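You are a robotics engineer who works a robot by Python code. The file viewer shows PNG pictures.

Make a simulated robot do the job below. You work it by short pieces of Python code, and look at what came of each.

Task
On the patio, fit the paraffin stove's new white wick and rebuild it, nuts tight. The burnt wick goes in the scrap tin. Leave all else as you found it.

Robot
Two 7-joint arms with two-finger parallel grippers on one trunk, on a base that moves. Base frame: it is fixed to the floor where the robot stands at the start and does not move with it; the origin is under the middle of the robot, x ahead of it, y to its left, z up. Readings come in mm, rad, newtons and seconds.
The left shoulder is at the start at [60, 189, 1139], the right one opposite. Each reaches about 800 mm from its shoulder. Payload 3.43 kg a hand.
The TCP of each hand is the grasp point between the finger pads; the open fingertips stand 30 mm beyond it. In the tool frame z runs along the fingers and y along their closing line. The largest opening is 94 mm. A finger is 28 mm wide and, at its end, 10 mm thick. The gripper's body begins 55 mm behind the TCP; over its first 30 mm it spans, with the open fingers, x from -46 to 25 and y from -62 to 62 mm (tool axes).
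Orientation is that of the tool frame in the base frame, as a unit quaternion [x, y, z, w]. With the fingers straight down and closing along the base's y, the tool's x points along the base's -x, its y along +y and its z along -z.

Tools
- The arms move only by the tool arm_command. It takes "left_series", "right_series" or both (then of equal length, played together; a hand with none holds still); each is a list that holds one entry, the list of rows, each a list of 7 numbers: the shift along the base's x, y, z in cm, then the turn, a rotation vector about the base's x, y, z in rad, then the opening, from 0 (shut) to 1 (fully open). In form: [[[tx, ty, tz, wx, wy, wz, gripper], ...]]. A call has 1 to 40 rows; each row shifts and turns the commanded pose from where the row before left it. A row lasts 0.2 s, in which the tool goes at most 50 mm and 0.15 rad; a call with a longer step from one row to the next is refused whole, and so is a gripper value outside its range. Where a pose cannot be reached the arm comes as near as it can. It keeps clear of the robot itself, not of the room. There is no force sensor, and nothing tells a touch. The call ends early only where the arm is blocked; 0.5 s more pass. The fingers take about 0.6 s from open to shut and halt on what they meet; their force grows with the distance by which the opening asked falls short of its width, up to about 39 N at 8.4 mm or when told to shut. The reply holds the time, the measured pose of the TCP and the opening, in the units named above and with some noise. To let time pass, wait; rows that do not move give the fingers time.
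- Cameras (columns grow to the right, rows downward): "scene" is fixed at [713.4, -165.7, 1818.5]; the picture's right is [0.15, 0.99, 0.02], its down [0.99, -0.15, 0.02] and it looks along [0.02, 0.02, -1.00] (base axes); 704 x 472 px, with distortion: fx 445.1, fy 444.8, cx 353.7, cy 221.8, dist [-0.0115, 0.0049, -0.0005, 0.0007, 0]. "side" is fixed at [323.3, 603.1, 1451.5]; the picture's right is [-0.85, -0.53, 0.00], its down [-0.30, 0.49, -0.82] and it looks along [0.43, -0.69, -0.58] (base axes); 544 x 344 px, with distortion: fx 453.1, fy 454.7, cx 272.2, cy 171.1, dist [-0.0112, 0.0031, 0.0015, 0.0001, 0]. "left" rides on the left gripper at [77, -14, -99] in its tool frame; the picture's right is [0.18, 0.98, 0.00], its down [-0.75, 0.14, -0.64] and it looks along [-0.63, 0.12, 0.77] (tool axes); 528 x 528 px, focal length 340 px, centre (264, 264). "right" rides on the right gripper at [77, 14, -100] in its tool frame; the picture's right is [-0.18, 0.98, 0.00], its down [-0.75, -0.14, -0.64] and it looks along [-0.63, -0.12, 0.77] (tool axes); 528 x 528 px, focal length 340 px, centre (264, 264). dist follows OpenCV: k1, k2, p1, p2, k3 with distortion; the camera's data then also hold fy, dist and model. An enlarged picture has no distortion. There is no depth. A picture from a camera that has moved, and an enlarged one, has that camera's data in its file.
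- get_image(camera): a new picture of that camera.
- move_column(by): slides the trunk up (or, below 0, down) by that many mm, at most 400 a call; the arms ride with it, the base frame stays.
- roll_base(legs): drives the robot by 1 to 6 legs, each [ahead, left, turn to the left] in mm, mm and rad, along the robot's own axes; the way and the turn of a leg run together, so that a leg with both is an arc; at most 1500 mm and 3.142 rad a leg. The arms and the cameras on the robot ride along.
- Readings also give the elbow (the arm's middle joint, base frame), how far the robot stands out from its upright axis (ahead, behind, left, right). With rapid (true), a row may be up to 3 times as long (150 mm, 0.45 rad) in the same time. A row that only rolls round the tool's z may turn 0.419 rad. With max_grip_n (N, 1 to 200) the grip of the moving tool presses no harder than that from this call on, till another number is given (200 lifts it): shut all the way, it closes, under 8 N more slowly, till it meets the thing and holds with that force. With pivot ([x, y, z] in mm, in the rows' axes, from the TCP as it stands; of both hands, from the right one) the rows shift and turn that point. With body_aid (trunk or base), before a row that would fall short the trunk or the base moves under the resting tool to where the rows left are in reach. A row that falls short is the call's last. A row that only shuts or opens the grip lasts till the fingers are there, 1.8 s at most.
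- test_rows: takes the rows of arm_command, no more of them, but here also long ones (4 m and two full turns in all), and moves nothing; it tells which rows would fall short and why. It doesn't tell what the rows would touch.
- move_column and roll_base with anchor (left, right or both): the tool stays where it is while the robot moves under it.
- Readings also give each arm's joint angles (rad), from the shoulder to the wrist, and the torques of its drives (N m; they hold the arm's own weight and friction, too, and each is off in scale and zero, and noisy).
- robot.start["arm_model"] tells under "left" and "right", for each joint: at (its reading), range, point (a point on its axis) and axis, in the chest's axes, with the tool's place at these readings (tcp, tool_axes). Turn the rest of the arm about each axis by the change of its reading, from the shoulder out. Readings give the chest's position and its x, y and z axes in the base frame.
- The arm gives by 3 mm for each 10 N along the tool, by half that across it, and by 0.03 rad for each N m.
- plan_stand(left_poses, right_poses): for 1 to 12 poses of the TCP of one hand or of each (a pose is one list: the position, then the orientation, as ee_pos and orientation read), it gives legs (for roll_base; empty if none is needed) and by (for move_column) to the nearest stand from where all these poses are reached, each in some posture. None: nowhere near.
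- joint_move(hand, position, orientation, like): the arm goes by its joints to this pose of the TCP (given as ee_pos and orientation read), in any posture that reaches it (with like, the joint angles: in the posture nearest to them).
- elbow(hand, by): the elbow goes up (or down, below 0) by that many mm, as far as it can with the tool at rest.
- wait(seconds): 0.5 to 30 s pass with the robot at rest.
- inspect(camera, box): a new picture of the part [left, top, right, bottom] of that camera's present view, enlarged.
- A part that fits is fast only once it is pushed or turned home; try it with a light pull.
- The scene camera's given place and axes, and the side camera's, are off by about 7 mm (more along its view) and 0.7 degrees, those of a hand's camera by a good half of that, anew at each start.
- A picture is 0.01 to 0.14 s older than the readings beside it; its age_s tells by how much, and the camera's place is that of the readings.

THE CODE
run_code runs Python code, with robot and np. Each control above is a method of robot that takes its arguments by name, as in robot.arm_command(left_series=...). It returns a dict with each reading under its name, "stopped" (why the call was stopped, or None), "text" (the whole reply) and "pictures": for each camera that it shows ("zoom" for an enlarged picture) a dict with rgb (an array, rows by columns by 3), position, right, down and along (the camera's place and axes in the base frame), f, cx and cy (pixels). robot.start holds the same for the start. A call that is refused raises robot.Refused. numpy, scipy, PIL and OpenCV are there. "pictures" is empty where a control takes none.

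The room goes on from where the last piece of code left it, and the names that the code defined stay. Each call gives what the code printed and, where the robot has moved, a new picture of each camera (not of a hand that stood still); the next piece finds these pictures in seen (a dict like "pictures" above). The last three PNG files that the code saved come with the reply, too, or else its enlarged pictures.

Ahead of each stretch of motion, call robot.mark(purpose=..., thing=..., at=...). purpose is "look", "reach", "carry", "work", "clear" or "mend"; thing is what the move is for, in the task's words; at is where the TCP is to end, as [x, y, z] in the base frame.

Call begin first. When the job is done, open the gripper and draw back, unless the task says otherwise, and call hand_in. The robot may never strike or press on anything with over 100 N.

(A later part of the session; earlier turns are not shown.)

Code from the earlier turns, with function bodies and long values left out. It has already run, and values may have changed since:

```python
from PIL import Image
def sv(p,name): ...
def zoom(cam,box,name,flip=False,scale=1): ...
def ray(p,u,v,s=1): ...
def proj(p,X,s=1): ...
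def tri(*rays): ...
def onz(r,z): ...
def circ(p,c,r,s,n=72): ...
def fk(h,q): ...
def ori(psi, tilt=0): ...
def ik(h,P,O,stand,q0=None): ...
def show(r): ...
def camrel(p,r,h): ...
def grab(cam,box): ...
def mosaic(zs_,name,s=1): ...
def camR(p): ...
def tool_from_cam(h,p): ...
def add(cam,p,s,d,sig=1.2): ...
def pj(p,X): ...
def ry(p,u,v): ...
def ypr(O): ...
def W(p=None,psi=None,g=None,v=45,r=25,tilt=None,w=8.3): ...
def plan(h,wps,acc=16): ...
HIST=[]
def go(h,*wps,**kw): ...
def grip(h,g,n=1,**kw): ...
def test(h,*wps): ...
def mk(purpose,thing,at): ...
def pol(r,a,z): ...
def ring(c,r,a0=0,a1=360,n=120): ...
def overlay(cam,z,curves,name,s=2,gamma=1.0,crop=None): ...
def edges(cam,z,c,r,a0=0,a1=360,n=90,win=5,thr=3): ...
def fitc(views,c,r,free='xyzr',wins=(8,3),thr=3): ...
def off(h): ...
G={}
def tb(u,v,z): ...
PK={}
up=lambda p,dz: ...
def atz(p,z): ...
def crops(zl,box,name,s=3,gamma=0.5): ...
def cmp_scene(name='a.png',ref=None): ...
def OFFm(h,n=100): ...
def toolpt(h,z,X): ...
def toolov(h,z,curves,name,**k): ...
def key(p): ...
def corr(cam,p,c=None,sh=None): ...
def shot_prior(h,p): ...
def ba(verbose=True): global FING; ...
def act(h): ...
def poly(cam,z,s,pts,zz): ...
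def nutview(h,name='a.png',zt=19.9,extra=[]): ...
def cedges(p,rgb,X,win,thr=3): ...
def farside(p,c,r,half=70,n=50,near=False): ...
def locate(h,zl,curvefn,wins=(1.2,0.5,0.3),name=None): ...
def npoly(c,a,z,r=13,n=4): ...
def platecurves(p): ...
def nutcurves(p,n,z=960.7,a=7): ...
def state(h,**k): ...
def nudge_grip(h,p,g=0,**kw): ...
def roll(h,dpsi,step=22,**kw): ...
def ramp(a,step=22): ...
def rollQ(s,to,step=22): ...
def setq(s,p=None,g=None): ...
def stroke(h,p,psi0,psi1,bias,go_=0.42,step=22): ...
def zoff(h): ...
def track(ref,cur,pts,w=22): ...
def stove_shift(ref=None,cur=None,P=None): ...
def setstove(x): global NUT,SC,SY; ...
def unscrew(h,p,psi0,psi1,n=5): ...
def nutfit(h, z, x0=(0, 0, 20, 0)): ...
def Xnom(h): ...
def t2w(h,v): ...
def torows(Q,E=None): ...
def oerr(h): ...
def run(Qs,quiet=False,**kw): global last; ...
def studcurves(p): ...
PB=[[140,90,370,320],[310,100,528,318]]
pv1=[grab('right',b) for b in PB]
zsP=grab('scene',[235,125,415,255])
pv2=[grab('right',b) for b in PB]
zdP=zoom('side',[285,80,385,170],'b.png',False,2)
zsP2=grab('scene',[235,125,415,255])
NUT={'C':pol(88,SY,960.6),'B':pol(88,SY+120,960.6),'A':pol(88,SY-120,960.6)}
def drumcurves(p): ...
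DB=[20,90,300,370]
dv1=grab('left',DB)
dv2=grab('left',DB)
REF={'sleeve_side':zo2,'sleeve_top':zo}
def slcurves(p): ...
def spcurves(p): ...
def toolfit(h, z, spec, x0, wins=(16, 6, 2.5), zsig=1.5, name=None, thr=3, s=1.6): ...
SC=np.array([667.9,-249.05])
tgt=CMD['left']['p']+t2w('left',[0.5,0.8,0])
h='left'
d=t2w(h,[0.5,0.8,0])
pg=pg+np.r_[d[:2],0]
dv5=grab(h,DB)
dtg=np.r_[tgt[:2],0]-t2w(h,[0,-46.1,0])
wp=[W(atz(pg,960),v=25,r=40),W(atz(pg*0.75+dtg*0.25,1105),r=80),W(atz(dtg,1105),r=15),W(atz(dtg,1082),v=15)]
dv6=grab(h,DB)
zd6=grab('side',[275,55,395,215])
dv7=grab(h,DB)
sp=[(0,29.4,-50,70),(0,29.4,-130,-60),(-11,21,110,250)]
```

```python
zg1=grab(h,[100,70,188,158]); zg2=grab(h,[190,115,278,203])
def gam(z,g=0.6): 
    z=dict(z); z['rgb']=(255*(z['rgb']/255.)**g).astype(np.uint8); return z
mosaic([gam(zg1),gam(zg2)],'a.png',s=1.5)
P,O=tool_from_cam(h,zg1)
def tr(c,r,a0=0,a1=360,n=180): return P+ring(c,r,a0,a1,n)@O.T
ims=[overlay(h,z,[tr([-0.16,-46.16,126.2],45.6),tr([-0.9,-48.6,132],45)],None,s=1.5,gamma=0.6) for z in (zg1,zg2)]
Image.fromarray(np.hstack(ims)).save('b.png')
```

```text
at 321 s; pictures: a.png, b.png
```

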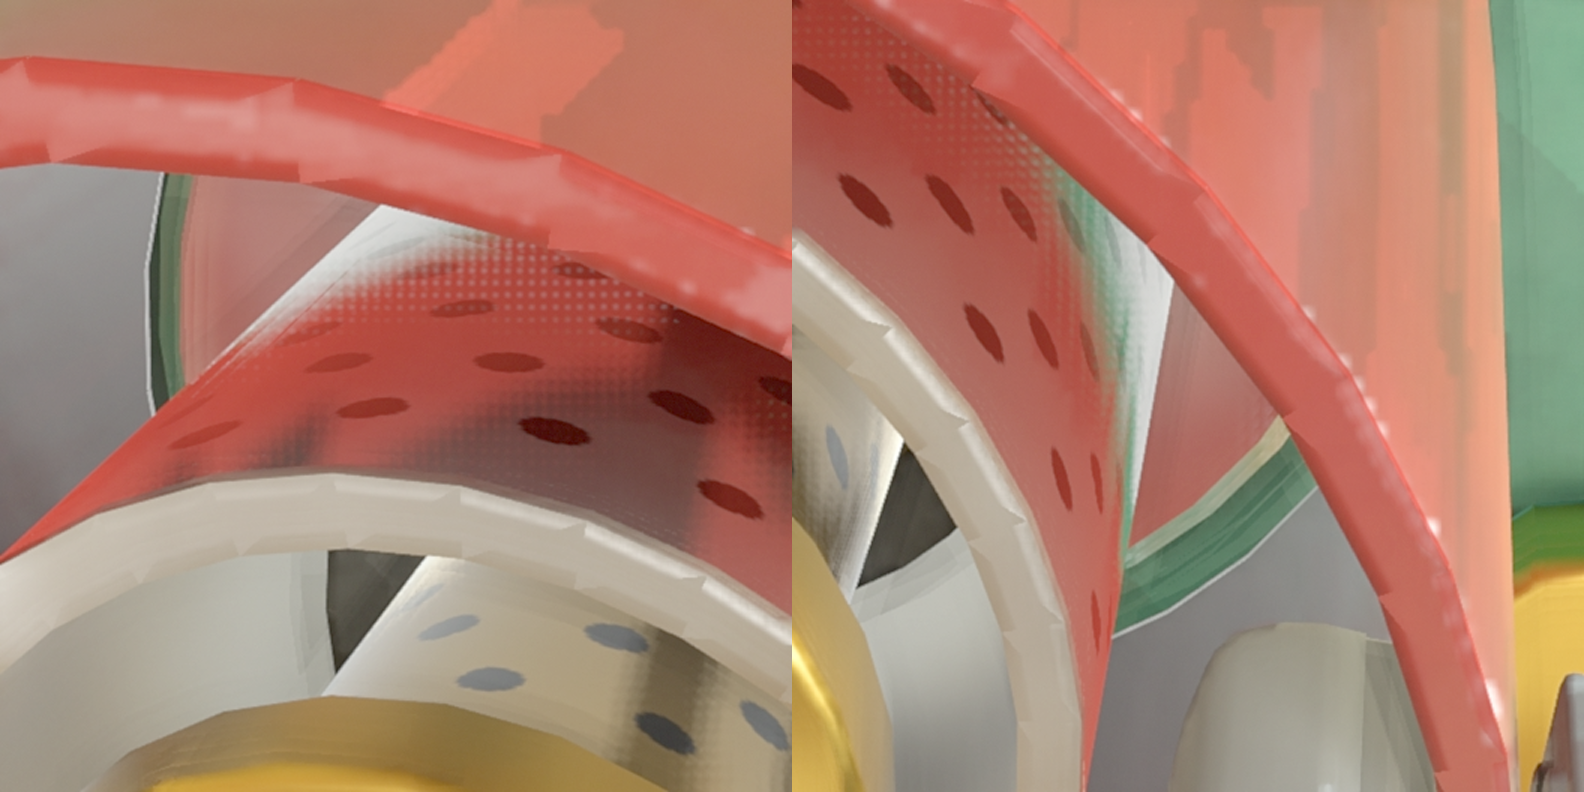

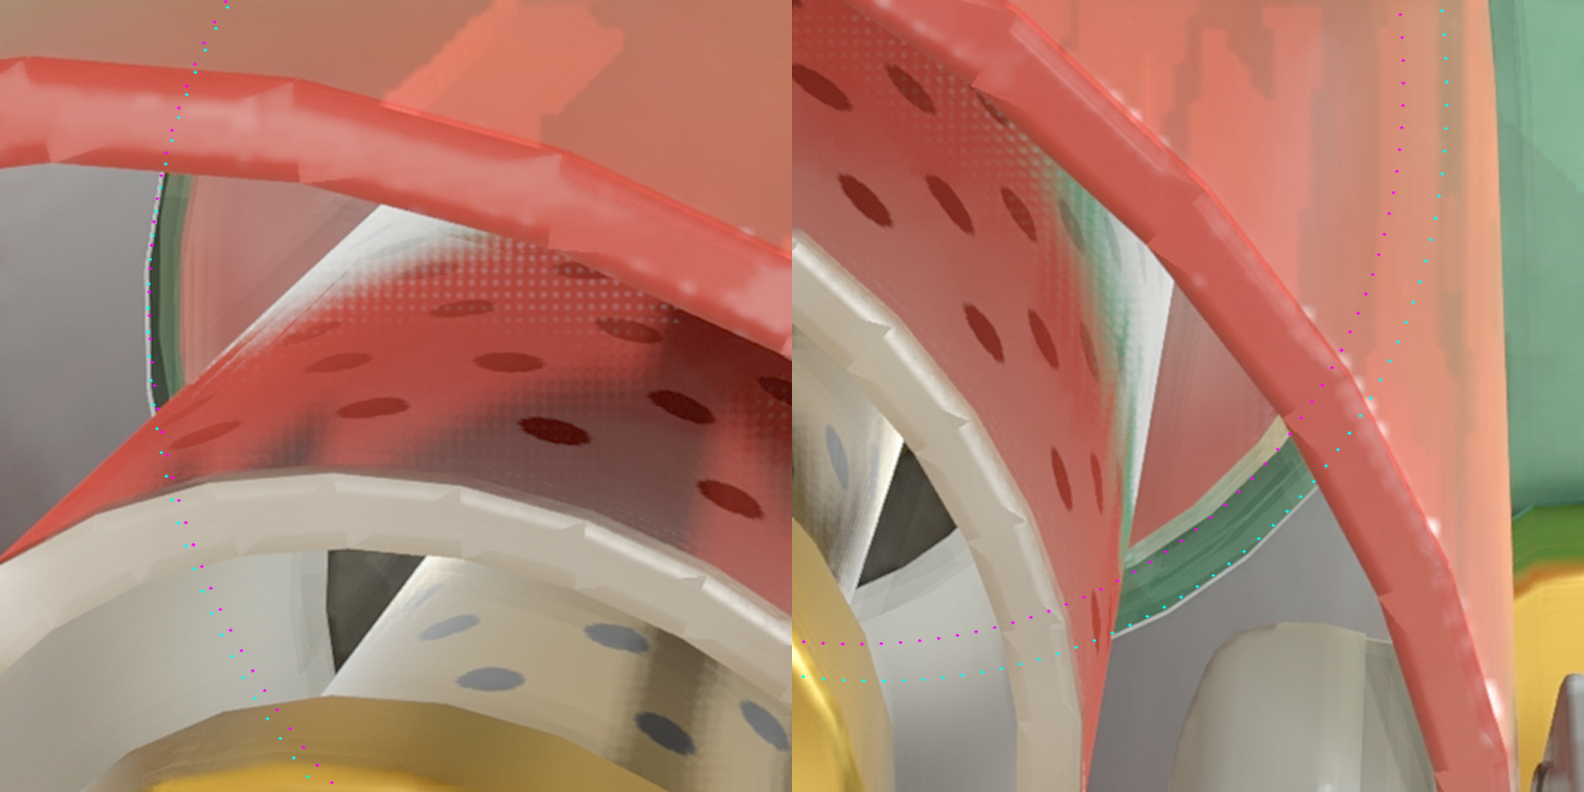

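```python
d=t2w(h,[0.3,-1.7,0]); dtg2=dtg+np.r_[d[:2],0]
mk('carry','drum',atz(dtg2,952))
go(h,W(atz(dtg2,962),v=3,r=1),W(atz(dtg2,951.5),v=3))
dv8=grab(h,DB)
s8=toolfit(h,dv8,sp,[0,-46,21],name='c.png')
x8=toolfit(h,dv8,[(0,48.6,130,250),(0,45.6,10,60)],[0,-46,13.5])
zd8=grab('side',[285,105,385,215])
mosaic([dv1,dv8,],'a.png'); mosaic([zd8],'b.png',s=2)
```

```text
left cmd [ 673.53 -203.99  951.5 ] -7.9 | meas-cmd [0.62 0.26 1.93] oerr [ 0.09 -0.13 -0.2 ] w 4.3 
    q [-0.66  0.8   0.41  1.55  0.    0.38  0.77] tq [  0.35 -15.69  -8.67  -3.42   0.21  -0.18   0.03] cz 1261.6 t 322.6
in tool [  0.01 -45.82  21.99] n 80 med px 0.49
in tool [ -0.04 -46.19  13.8 ] n 36 med px 0.27
at 323 s; pictures: scene, left, side, c.png, a.png, b.png
```

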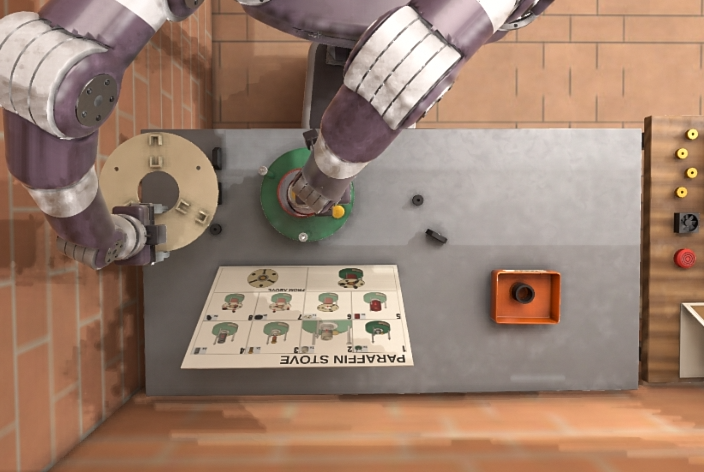

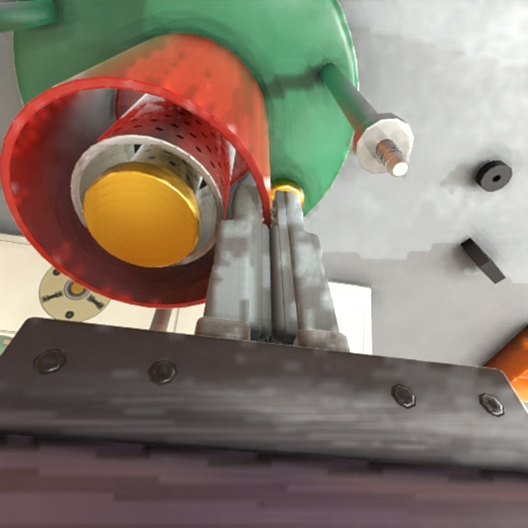

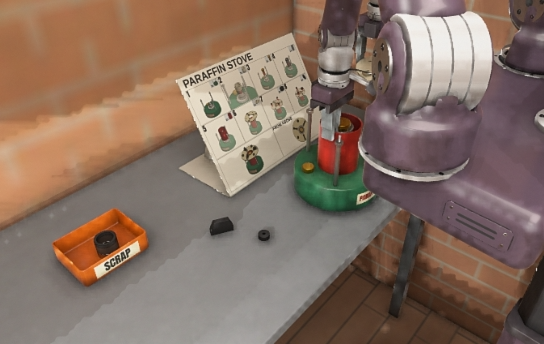

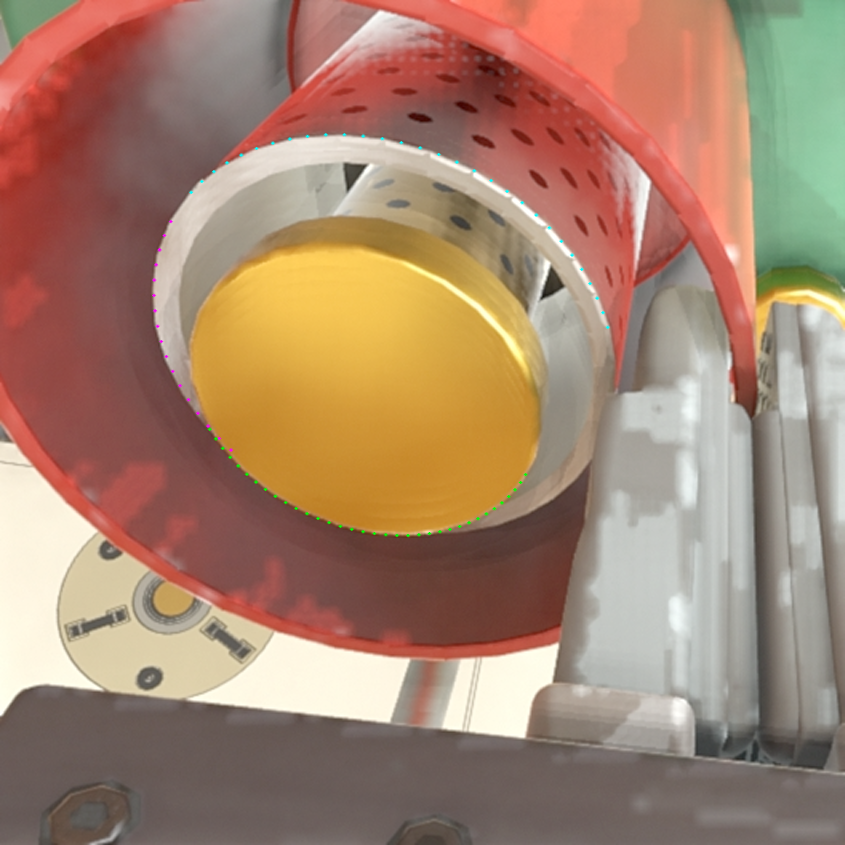

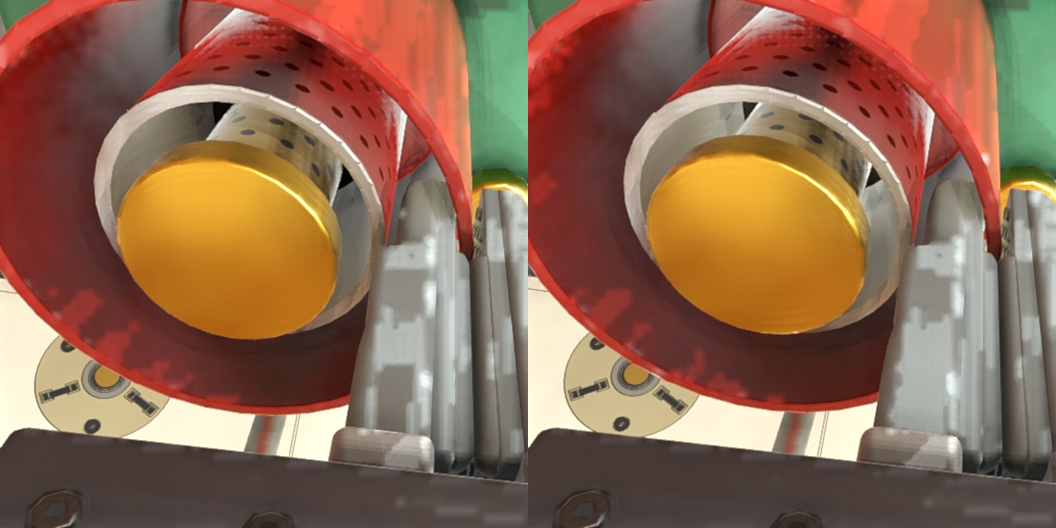

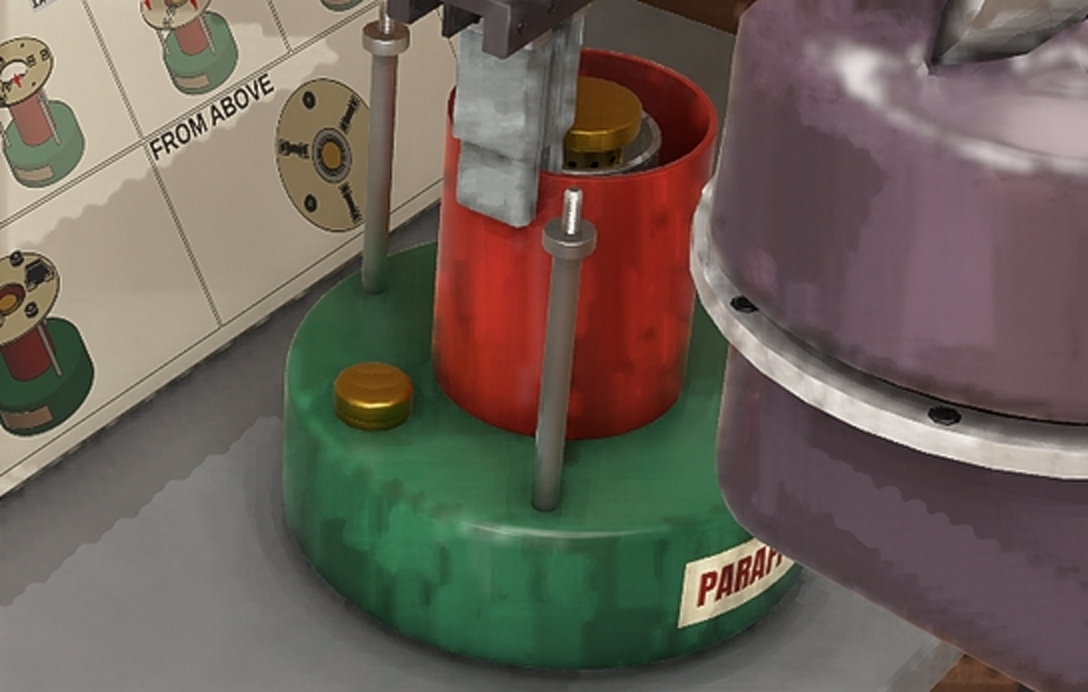

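```python
mk('work','drum',atz(dtg2,948))
go(h,W(atz(dtg2,947.8),v=3))
print('press',zoff(h))
mk('clear','drum',atz(dtg2,1010))
p0=atz(dtg2,952.3)
run({h:np.array([state(h),state(h,p=p0),state(h,p=p0,g=0.10),state(h,p=p0,g=0.10)])})
dv9=grab(h,DB)
x9=toolfit(h,dv9,[(0,48.6,130,250),(0,45.6,10,60)],[0,-46,13.5])
s9=toolfit(h,dv9,sp,[0,-46,21])
mosaic([dv8,dv9],'a.png')
pB=PK['B'].copy()
wp=[W(atz(dtg2,975),v=12,r=0),W(atz(dtg2,1015),v=30,r=25),W(atz(dtg2*0.3+pB*0.7,990),psi=60,g=0.45,r=60),W(atz(pB,880),psi=114,r=30),W(atz(pB,815),v=25)]
print(test(h,*wp), len(plan(h,wp)))
```

```text
left cmd [ 673.53 -203.99  947.8 ] -7.9 | meas-cmd [0.75 0.27 5.53] oerr [ 0.09 -0.09 -0.2 ] w 4.3 
    q [-0.66  0.8   0.41  1.55  0.    0.38  0.77] tq [  0.41 -12.9   -5.95  -1.92   0.29  -0.44   0.01] cz 1261.7 t 323.2
press 5.52876730408309
left cmd [ 673.53 -203.99  952.3 ] -7.9 | meas-cmd [0.95 0.46 1.62] oerr [ 0.04 -0.02 -0.11] w 8.7 
    q [-0.66  0.8   0.41  1.55  0.    0.39  0.77] tq [ -0.37 -15.96  -7.35  -2.36   0.05  -0.05   0.13] cz 1261.5 t 323.9
in tool [  0.   -46.21  14.16] n 32 med px 0.26
in tool [  1.38 -46.32  20.97] n 72 med px 0.39
every row is in reach 23
at 324 s; pictures: scene, left, side, a.png
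```

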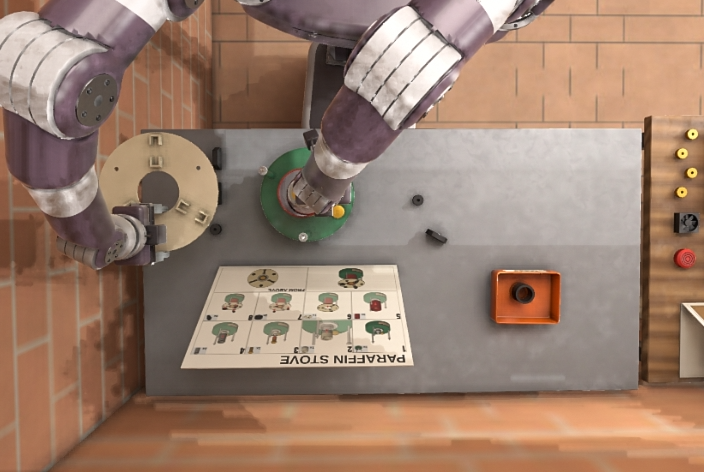

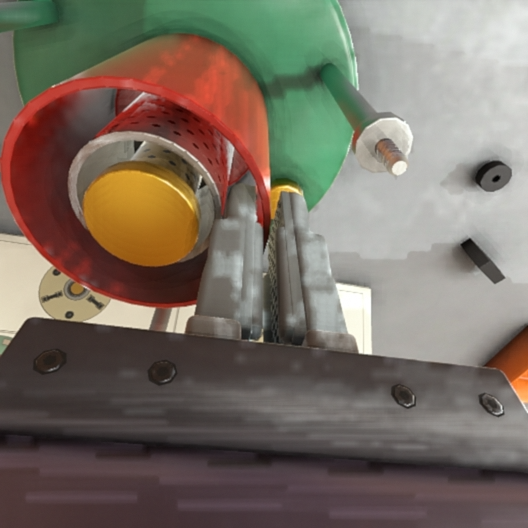

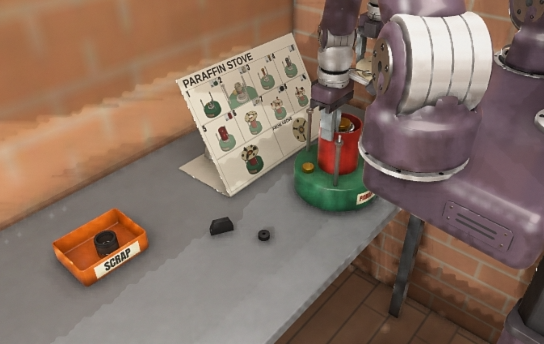

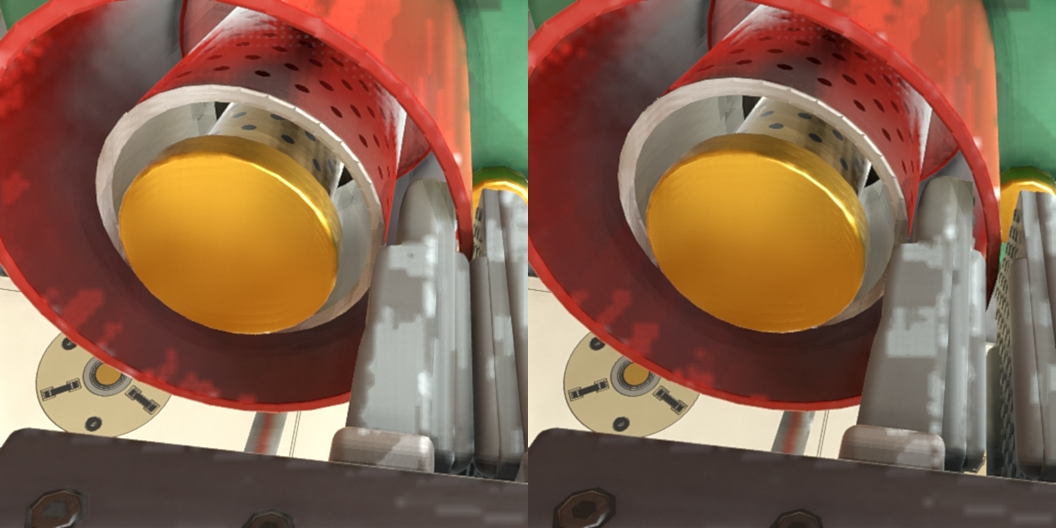

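```python
d=t2w(h,[0,0.9,0]); q_=dtg2+np.r_[d[:2],0]
wp=[W(atz(q_,953.5),v=2,r=0.3),W(atz(q_,975),v=10,r=0),W(atz(q_,1015),v=30,r=25),W(atz(dtg2*0.3+pB*0.7,990),psi=60,g=0.45,r=60),W(atz(pB,880),psi=114,r=30),W(atz(pB,815),v=25)]
mk('reach','nut',atz(pB,815))
go(h,*wp)
zd9=grab('side',[285,105,385,215]); zs9=grab('scene',[235,125,415,255])
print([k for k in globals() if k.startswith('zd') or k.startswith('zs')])
mosaic([zd9],'a.png',s=2); mosaic([zs9],'b.png',s=1.6)
```

```text
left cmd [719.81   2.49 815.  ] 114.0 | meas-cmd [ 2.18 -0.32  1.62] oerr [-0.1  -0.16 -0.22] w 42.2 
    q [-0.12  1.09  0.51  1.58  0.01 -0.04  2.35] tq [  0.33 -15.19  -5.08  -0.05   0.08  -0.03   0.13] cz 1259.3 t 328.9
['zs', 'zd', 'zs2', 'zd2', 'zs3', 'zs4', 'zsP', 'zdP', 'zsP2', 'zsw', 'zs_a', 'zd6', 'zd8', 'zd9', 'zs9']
at 329 s; pictures: scene, left, side, a.png, b.png
```

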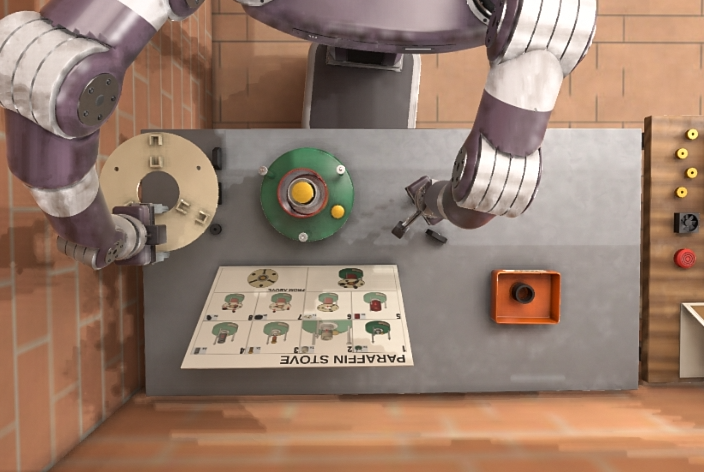

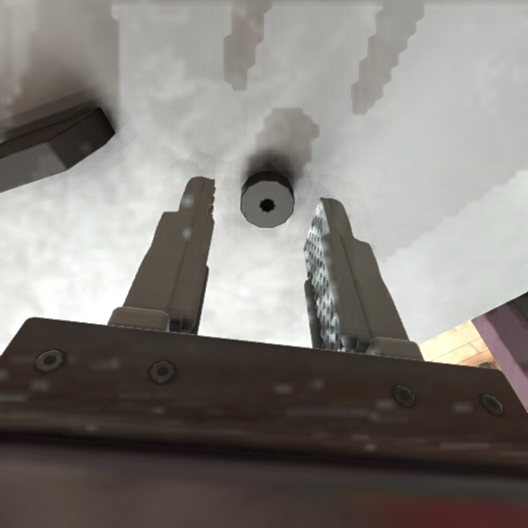

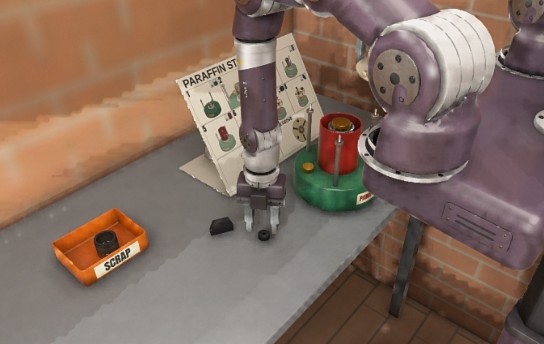

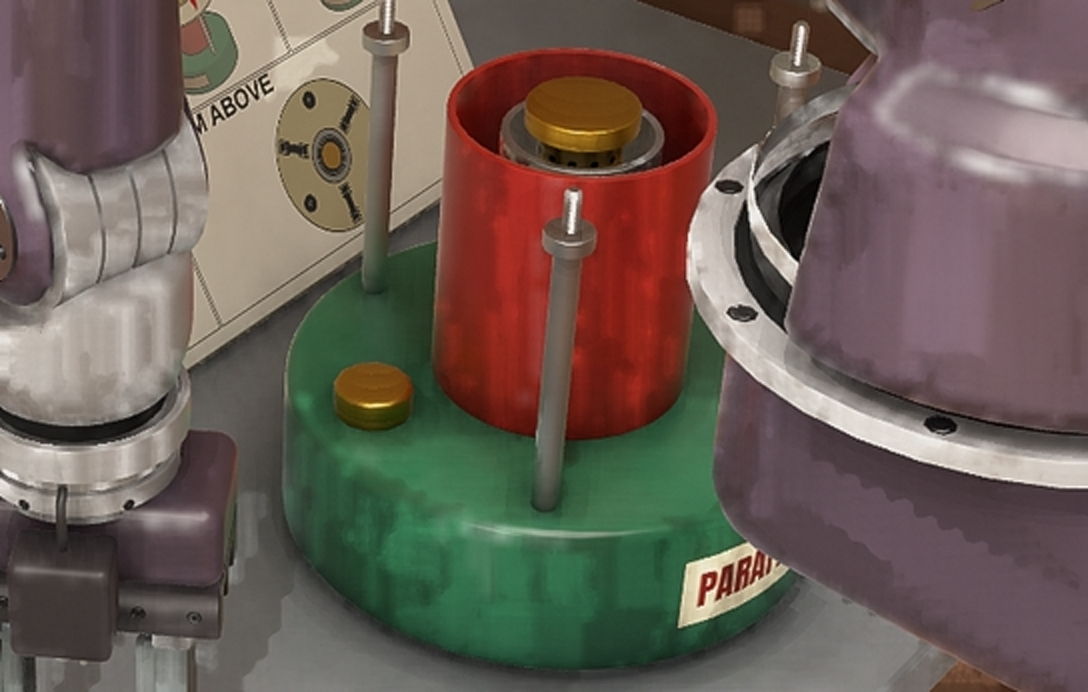

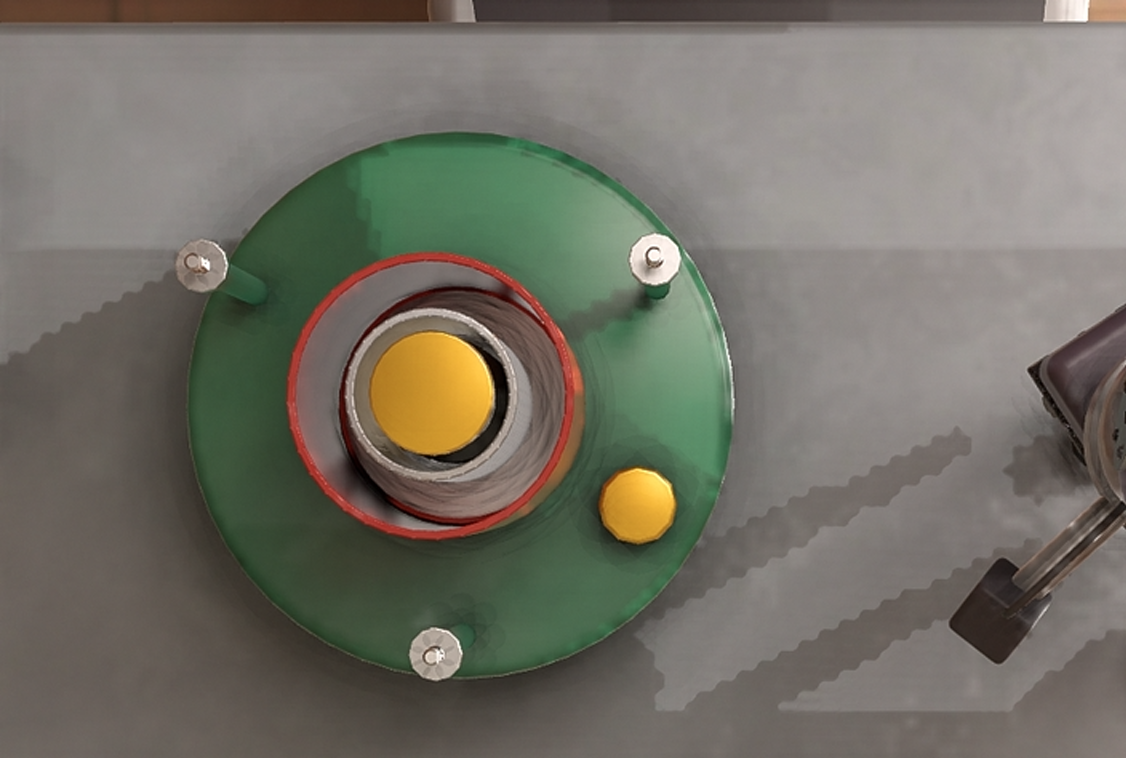

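```python
for n in ['zdP','zsP','zsP2']: 
    z=globals()[n]; print(n,z['rgb'].shape,z['f'],z['cx'],z['cy'])
for n in ['zd9','zs9']: 
    z=globals()[n]; print(n,z['rgb'].shape,z['f'],z['cx'],z['cy'])
mosaic([zsP,zsP2],'a.png',s=1); mosaic([zdP],'b.png',s=1.5)
mosaic(list(pv1)+list(pv2),'c.png',s=0.8)
print({k:(v['rgb'].shape,round(v['f']),round(v['cx']),round(v['cy'])) for k,v in REF.items()})
```

```text
zdP (346, 544, 3) 1741.6 30.2 349.8
zsP (474, 704, 3) 1618.6 456.5 352.6
zsP2 (474, 704, 3) 1618.6 456.5 352.6
zd9 (346, 544, 3) 1426.9 73.9 207.9
zs9 (474, 704, 3) 1618.6 456.5 352.6
{'sleeve_side': ((346, 544, 3), 1427, 74, 208), 'sleeve_top': ((474, 704, 3), 1912, 561, 352), 'spr_side': ((346, 544, 3), 2037, -33, 283), 'spr_top': ((474, 704, 3), 1912, 561, 352), 'wick_side': ((346, 544, 3), 2850, -155, 290), 'wick_top': ((474, 704, 3), 3828, 750, 489), 'bare_side': ((346, 544, 3), 2850, -155, 290), 'bare_top': ((474, 704, 3), 3828, 750, 489)}
at 329 s; pictures: a.png, b.png, c.png
```

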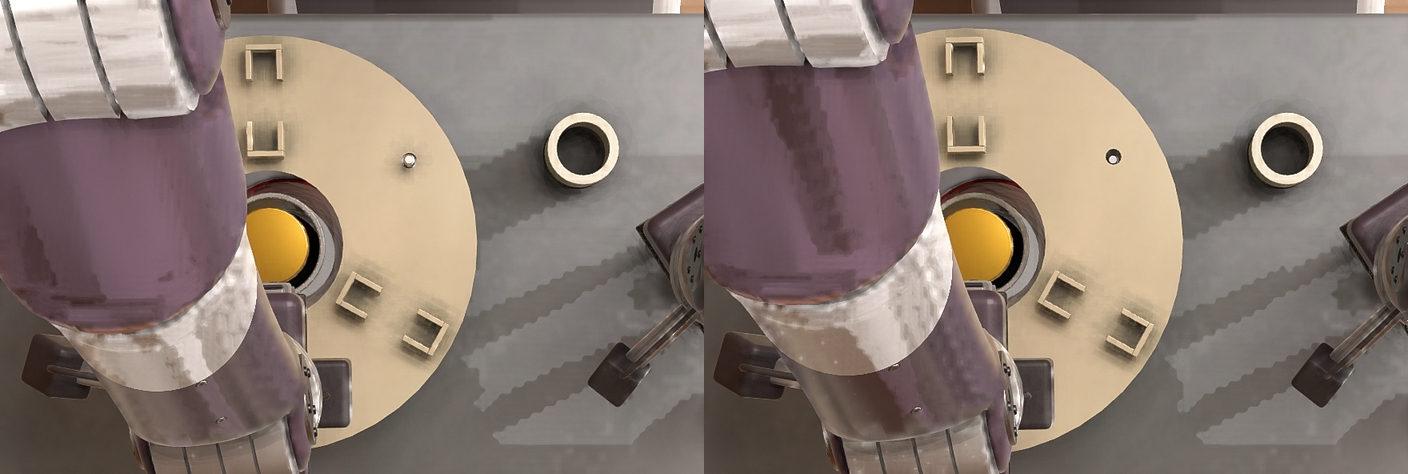

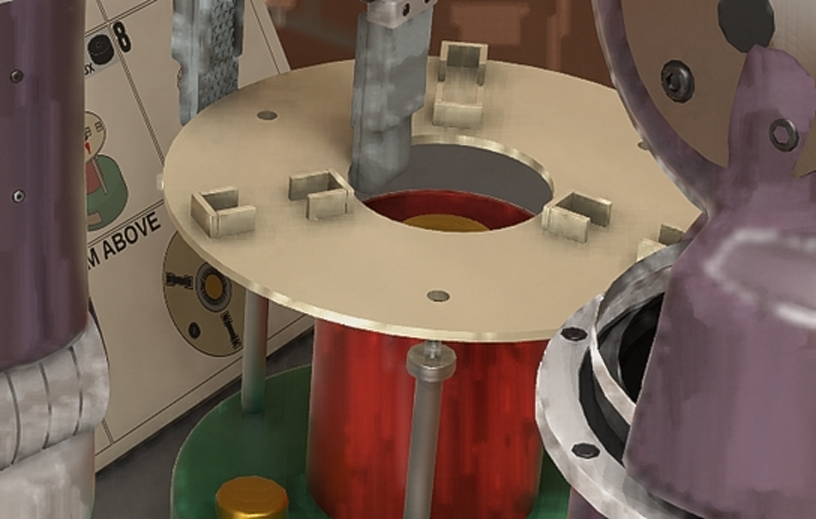

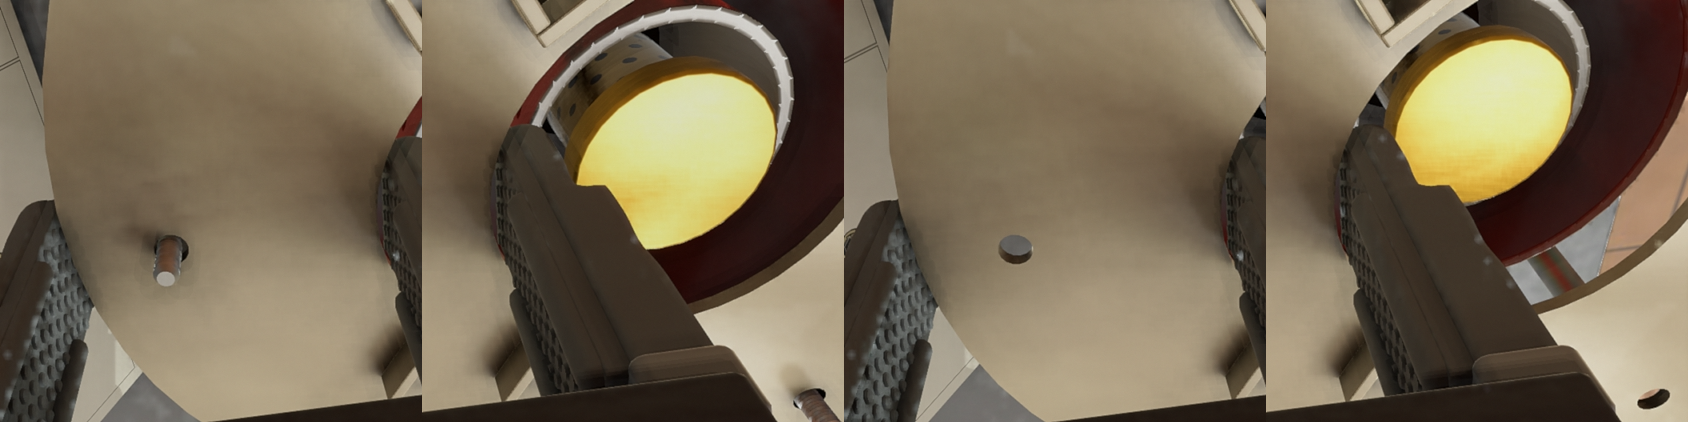

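```python
h='right'
gp=G['plate'].copy()
wp=[W(atz(gp,1005),v=40,r=10),W(atz(gp,991.5),v=8)]
print(test(h,*wp))
mk('carry','top plate',gp)
go(h,*wp)
pv3=[grab(h,b) for b in PB]
zsP3=grab('scene',[235,125,415,255])
mosaic([pv2[0],pv3[0],pv2[1],pv3[1]],'a.png',s=0.8); mosaic([zsP2,zsP3],'b.png')
print([ (x[1]['p'],tool_from_cam(h,x[3])[0],x[2][h+'_ee_pos']) for x in HIST if x[0]==h][-5:])
```

```text
every row is in reach
right cmd [ 741.53 -257.43  991.5 ] 82.1 | meas-cmd [ 0.58 -1.87 -1.45] oerr [-0.05  0.21 -0.04] w 74.2 
    q [-0.22  0.79  0.23  1.69 -0.01  0.44 -1.45] tq [  0.4  -14.22  -8.82  -3.08  -0.09   0.37   0.05] cz 1259.6 t 331.5
[(array([ 741.53, -257.43,  969.5 ]), array([ 742.13, -260.25,  967.69]), [742.6, -258.9, 968.5]), (array([ 741.53, -257.43,  969.5 ]), array([ 741.62, -261.7 ,  967.62]), [742.1, -258.9, 968.4]), (array([ 741.53, -257.43,  991.5 ]), array([ 739.75, -258.19,  989.98]), [741.1, -257.5, 990.9]), (array([ 701.49, -519.39, 1005.  ]), array([ 701.07, -521.75, 1002.82]), [702.5, -521.3, 1004.2]), (array([ 741.53, -257.43,  991.5 ]), array([ 741.42, -259.8 ,  990.3 ]), [742.8, -258.8, 989.8])]
at 332 s; pictures: scene, right, side, a.png, b.png
```

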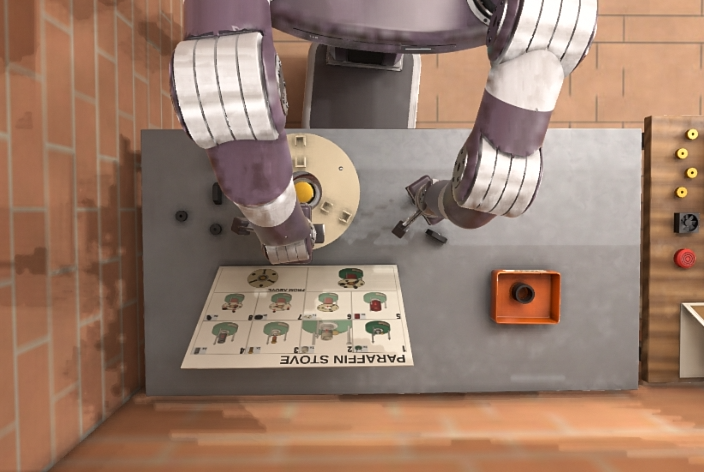

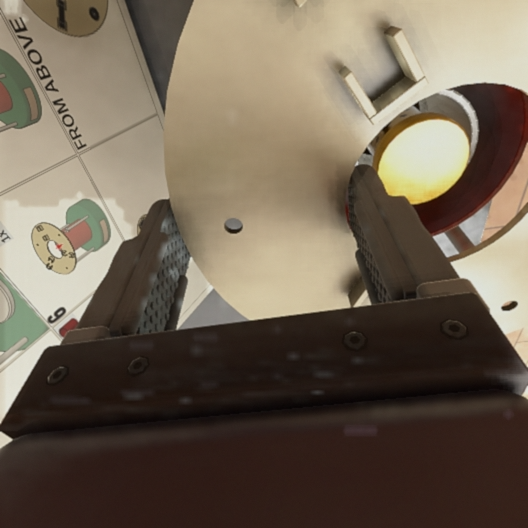

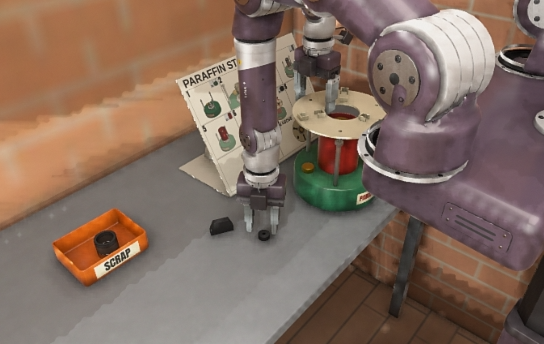

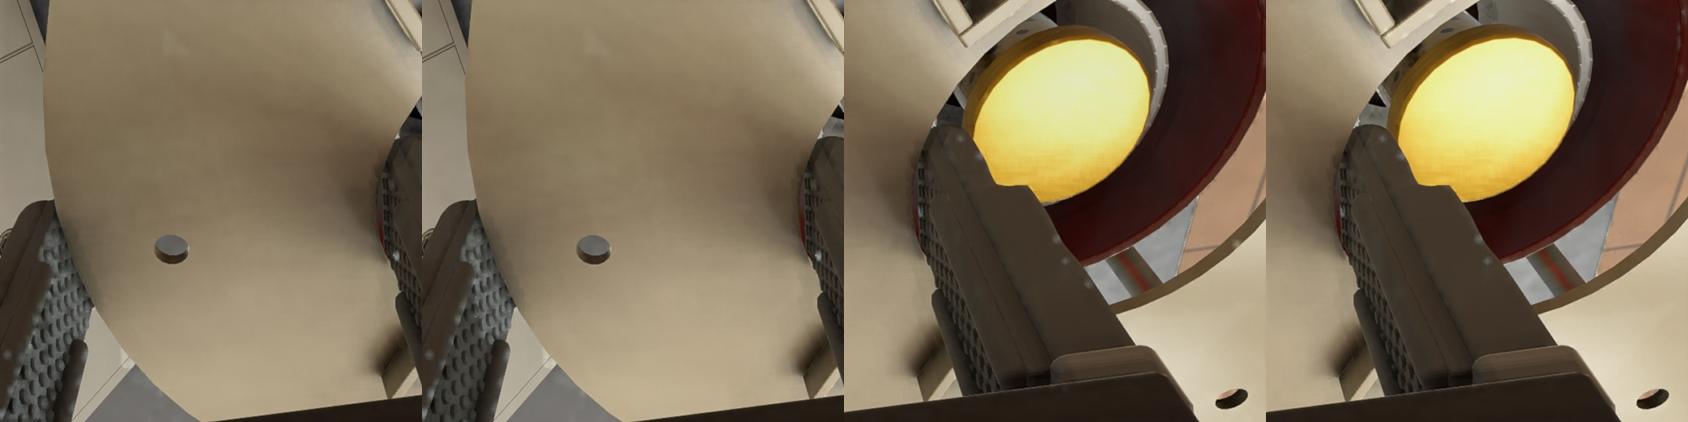

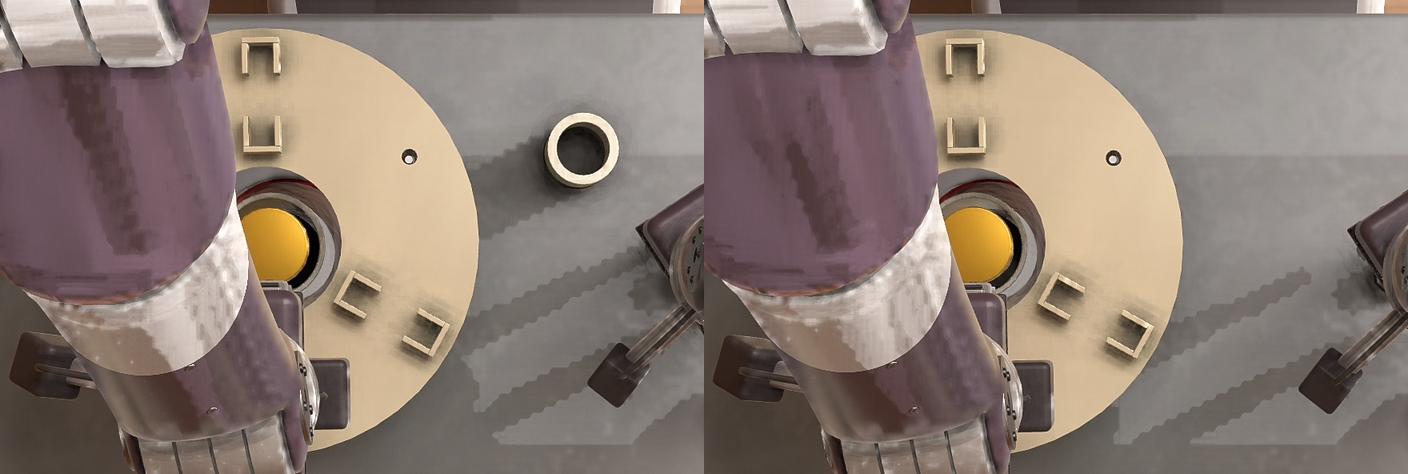

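```python
pts=np.array([[264,62],[265,138],[360,295],[425,332]])
p=corr('scene',zsP)
def shiftmm(cur,dz):
    d=track(zsP,cur,pts,w=24)
    A_=np.array([onz(ry(p,*u),953)[:2] for u in pts]); B_=np.array([onz(ry(p,*(u+e[:2])),953+dz)[:2] for u,e in zip(pts,d)])
    D=B_-A_; rel=A_-SC; M=np.zeros((len(pts),2,3)); M[:,0,0]=1;M[:,1,1]=1;M[:,0,2]=-rel[:,1];M[:,1,2]=rel[:,0]
    x=np.linalg.lstsq(M.reshape(-1,3),D.ravel(),rcond=None)[0]
    print(D.round(2).tolist(),d[:,2],'fit',x[:2],np.degrees(x[2]).round(2))
    return x
xa=shiftmm(zsP2,22); xb=shiftmm(zsP3,22)
zh=grab('scene',[325,155,355,185]); mosaic([zh],'a.png')
# stud tips from the bare view
tips=np.array([[196,262],[654,257],[433,657]])/1.6
print([onz(ry(corr('scene',zs9),*u),959)[:2] for u in tips], NUT)
```

```text
[[-0.23, 0.5], [-0.05, 0.38], [-0.37, 0.04], [0.02, 0.46]] [0.91 0.9  0.95 0.93] fit [-0.2   0.33] -0.07
[[0.46, 0.36], [0.68, 0.3], [0.58, 0.11], [0.76, 0.21]] [0.9  0.91 0.94 0.94] fit [0.57 0.22] -0.08
[array([ 613.85, -317.42]), array([ 635.32, -167.34]), array([ 755.37, -260.67])] {'C': array([ 754.91, -261.1 ,  960.6 ]), 'B': array([ 634.69, -167.4 ,  960.6 ]), 'A': array([ 613.65, -318.36,  960.6 ])}
at 332 s; pictures: a.png
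```

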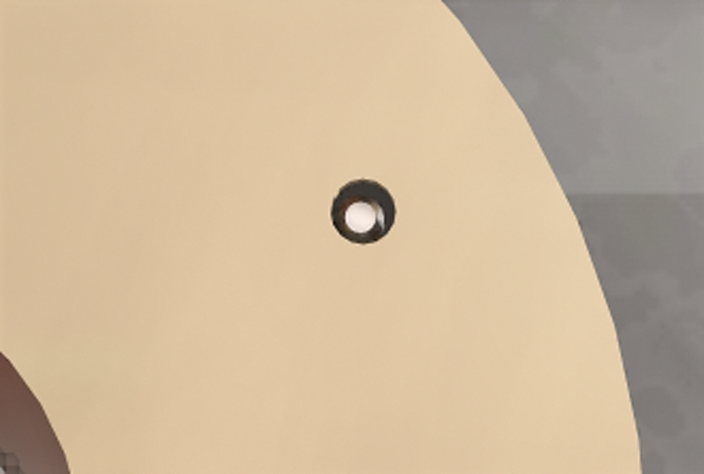

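```python
gp2=gp+[-0.3,-0.1,0]
go(h,W(atz(gp2,980),v=3,r=0),W(atz(gp2,969.3),v=5))
pv4=[grab(h,b) for b in PB]
zsP4=grab('scene',[235,125,415,255]); zdP4=grab('side',[285,80,385,170])
mosaic([pv1[0],pv4[0],pv1[1],pv4[1]],'a.png',s=0.8); mosaic([zdP4],'b.png',s=2)
xb=shiftmm(zsP4,0)
```

```text
right cmd [ 741.23 -257.53  969.3 ] 82.1 | meas-cmd [-0.99 -1.09 -1.34] oerr [-0.2   0.21  0.04] w 74.2 
    q [-0.22  0.84  0.24  1.66 -0.01  0.4  -1.45] tq [ -0.46 -13.95  -8.22  -2.72   0.02   0.05   0.02] cz 1259.6 t 333.4
[[-0.68, 0.09], [-0.79, 0.03], [-0.57, -0.12], [-0.67, -0.22]] [0.97 0.95 0.97 0.97] fit [-0.74 -0.08] -0.11
at 333 s; pictures: scene, right, side, a.png, b.png
```

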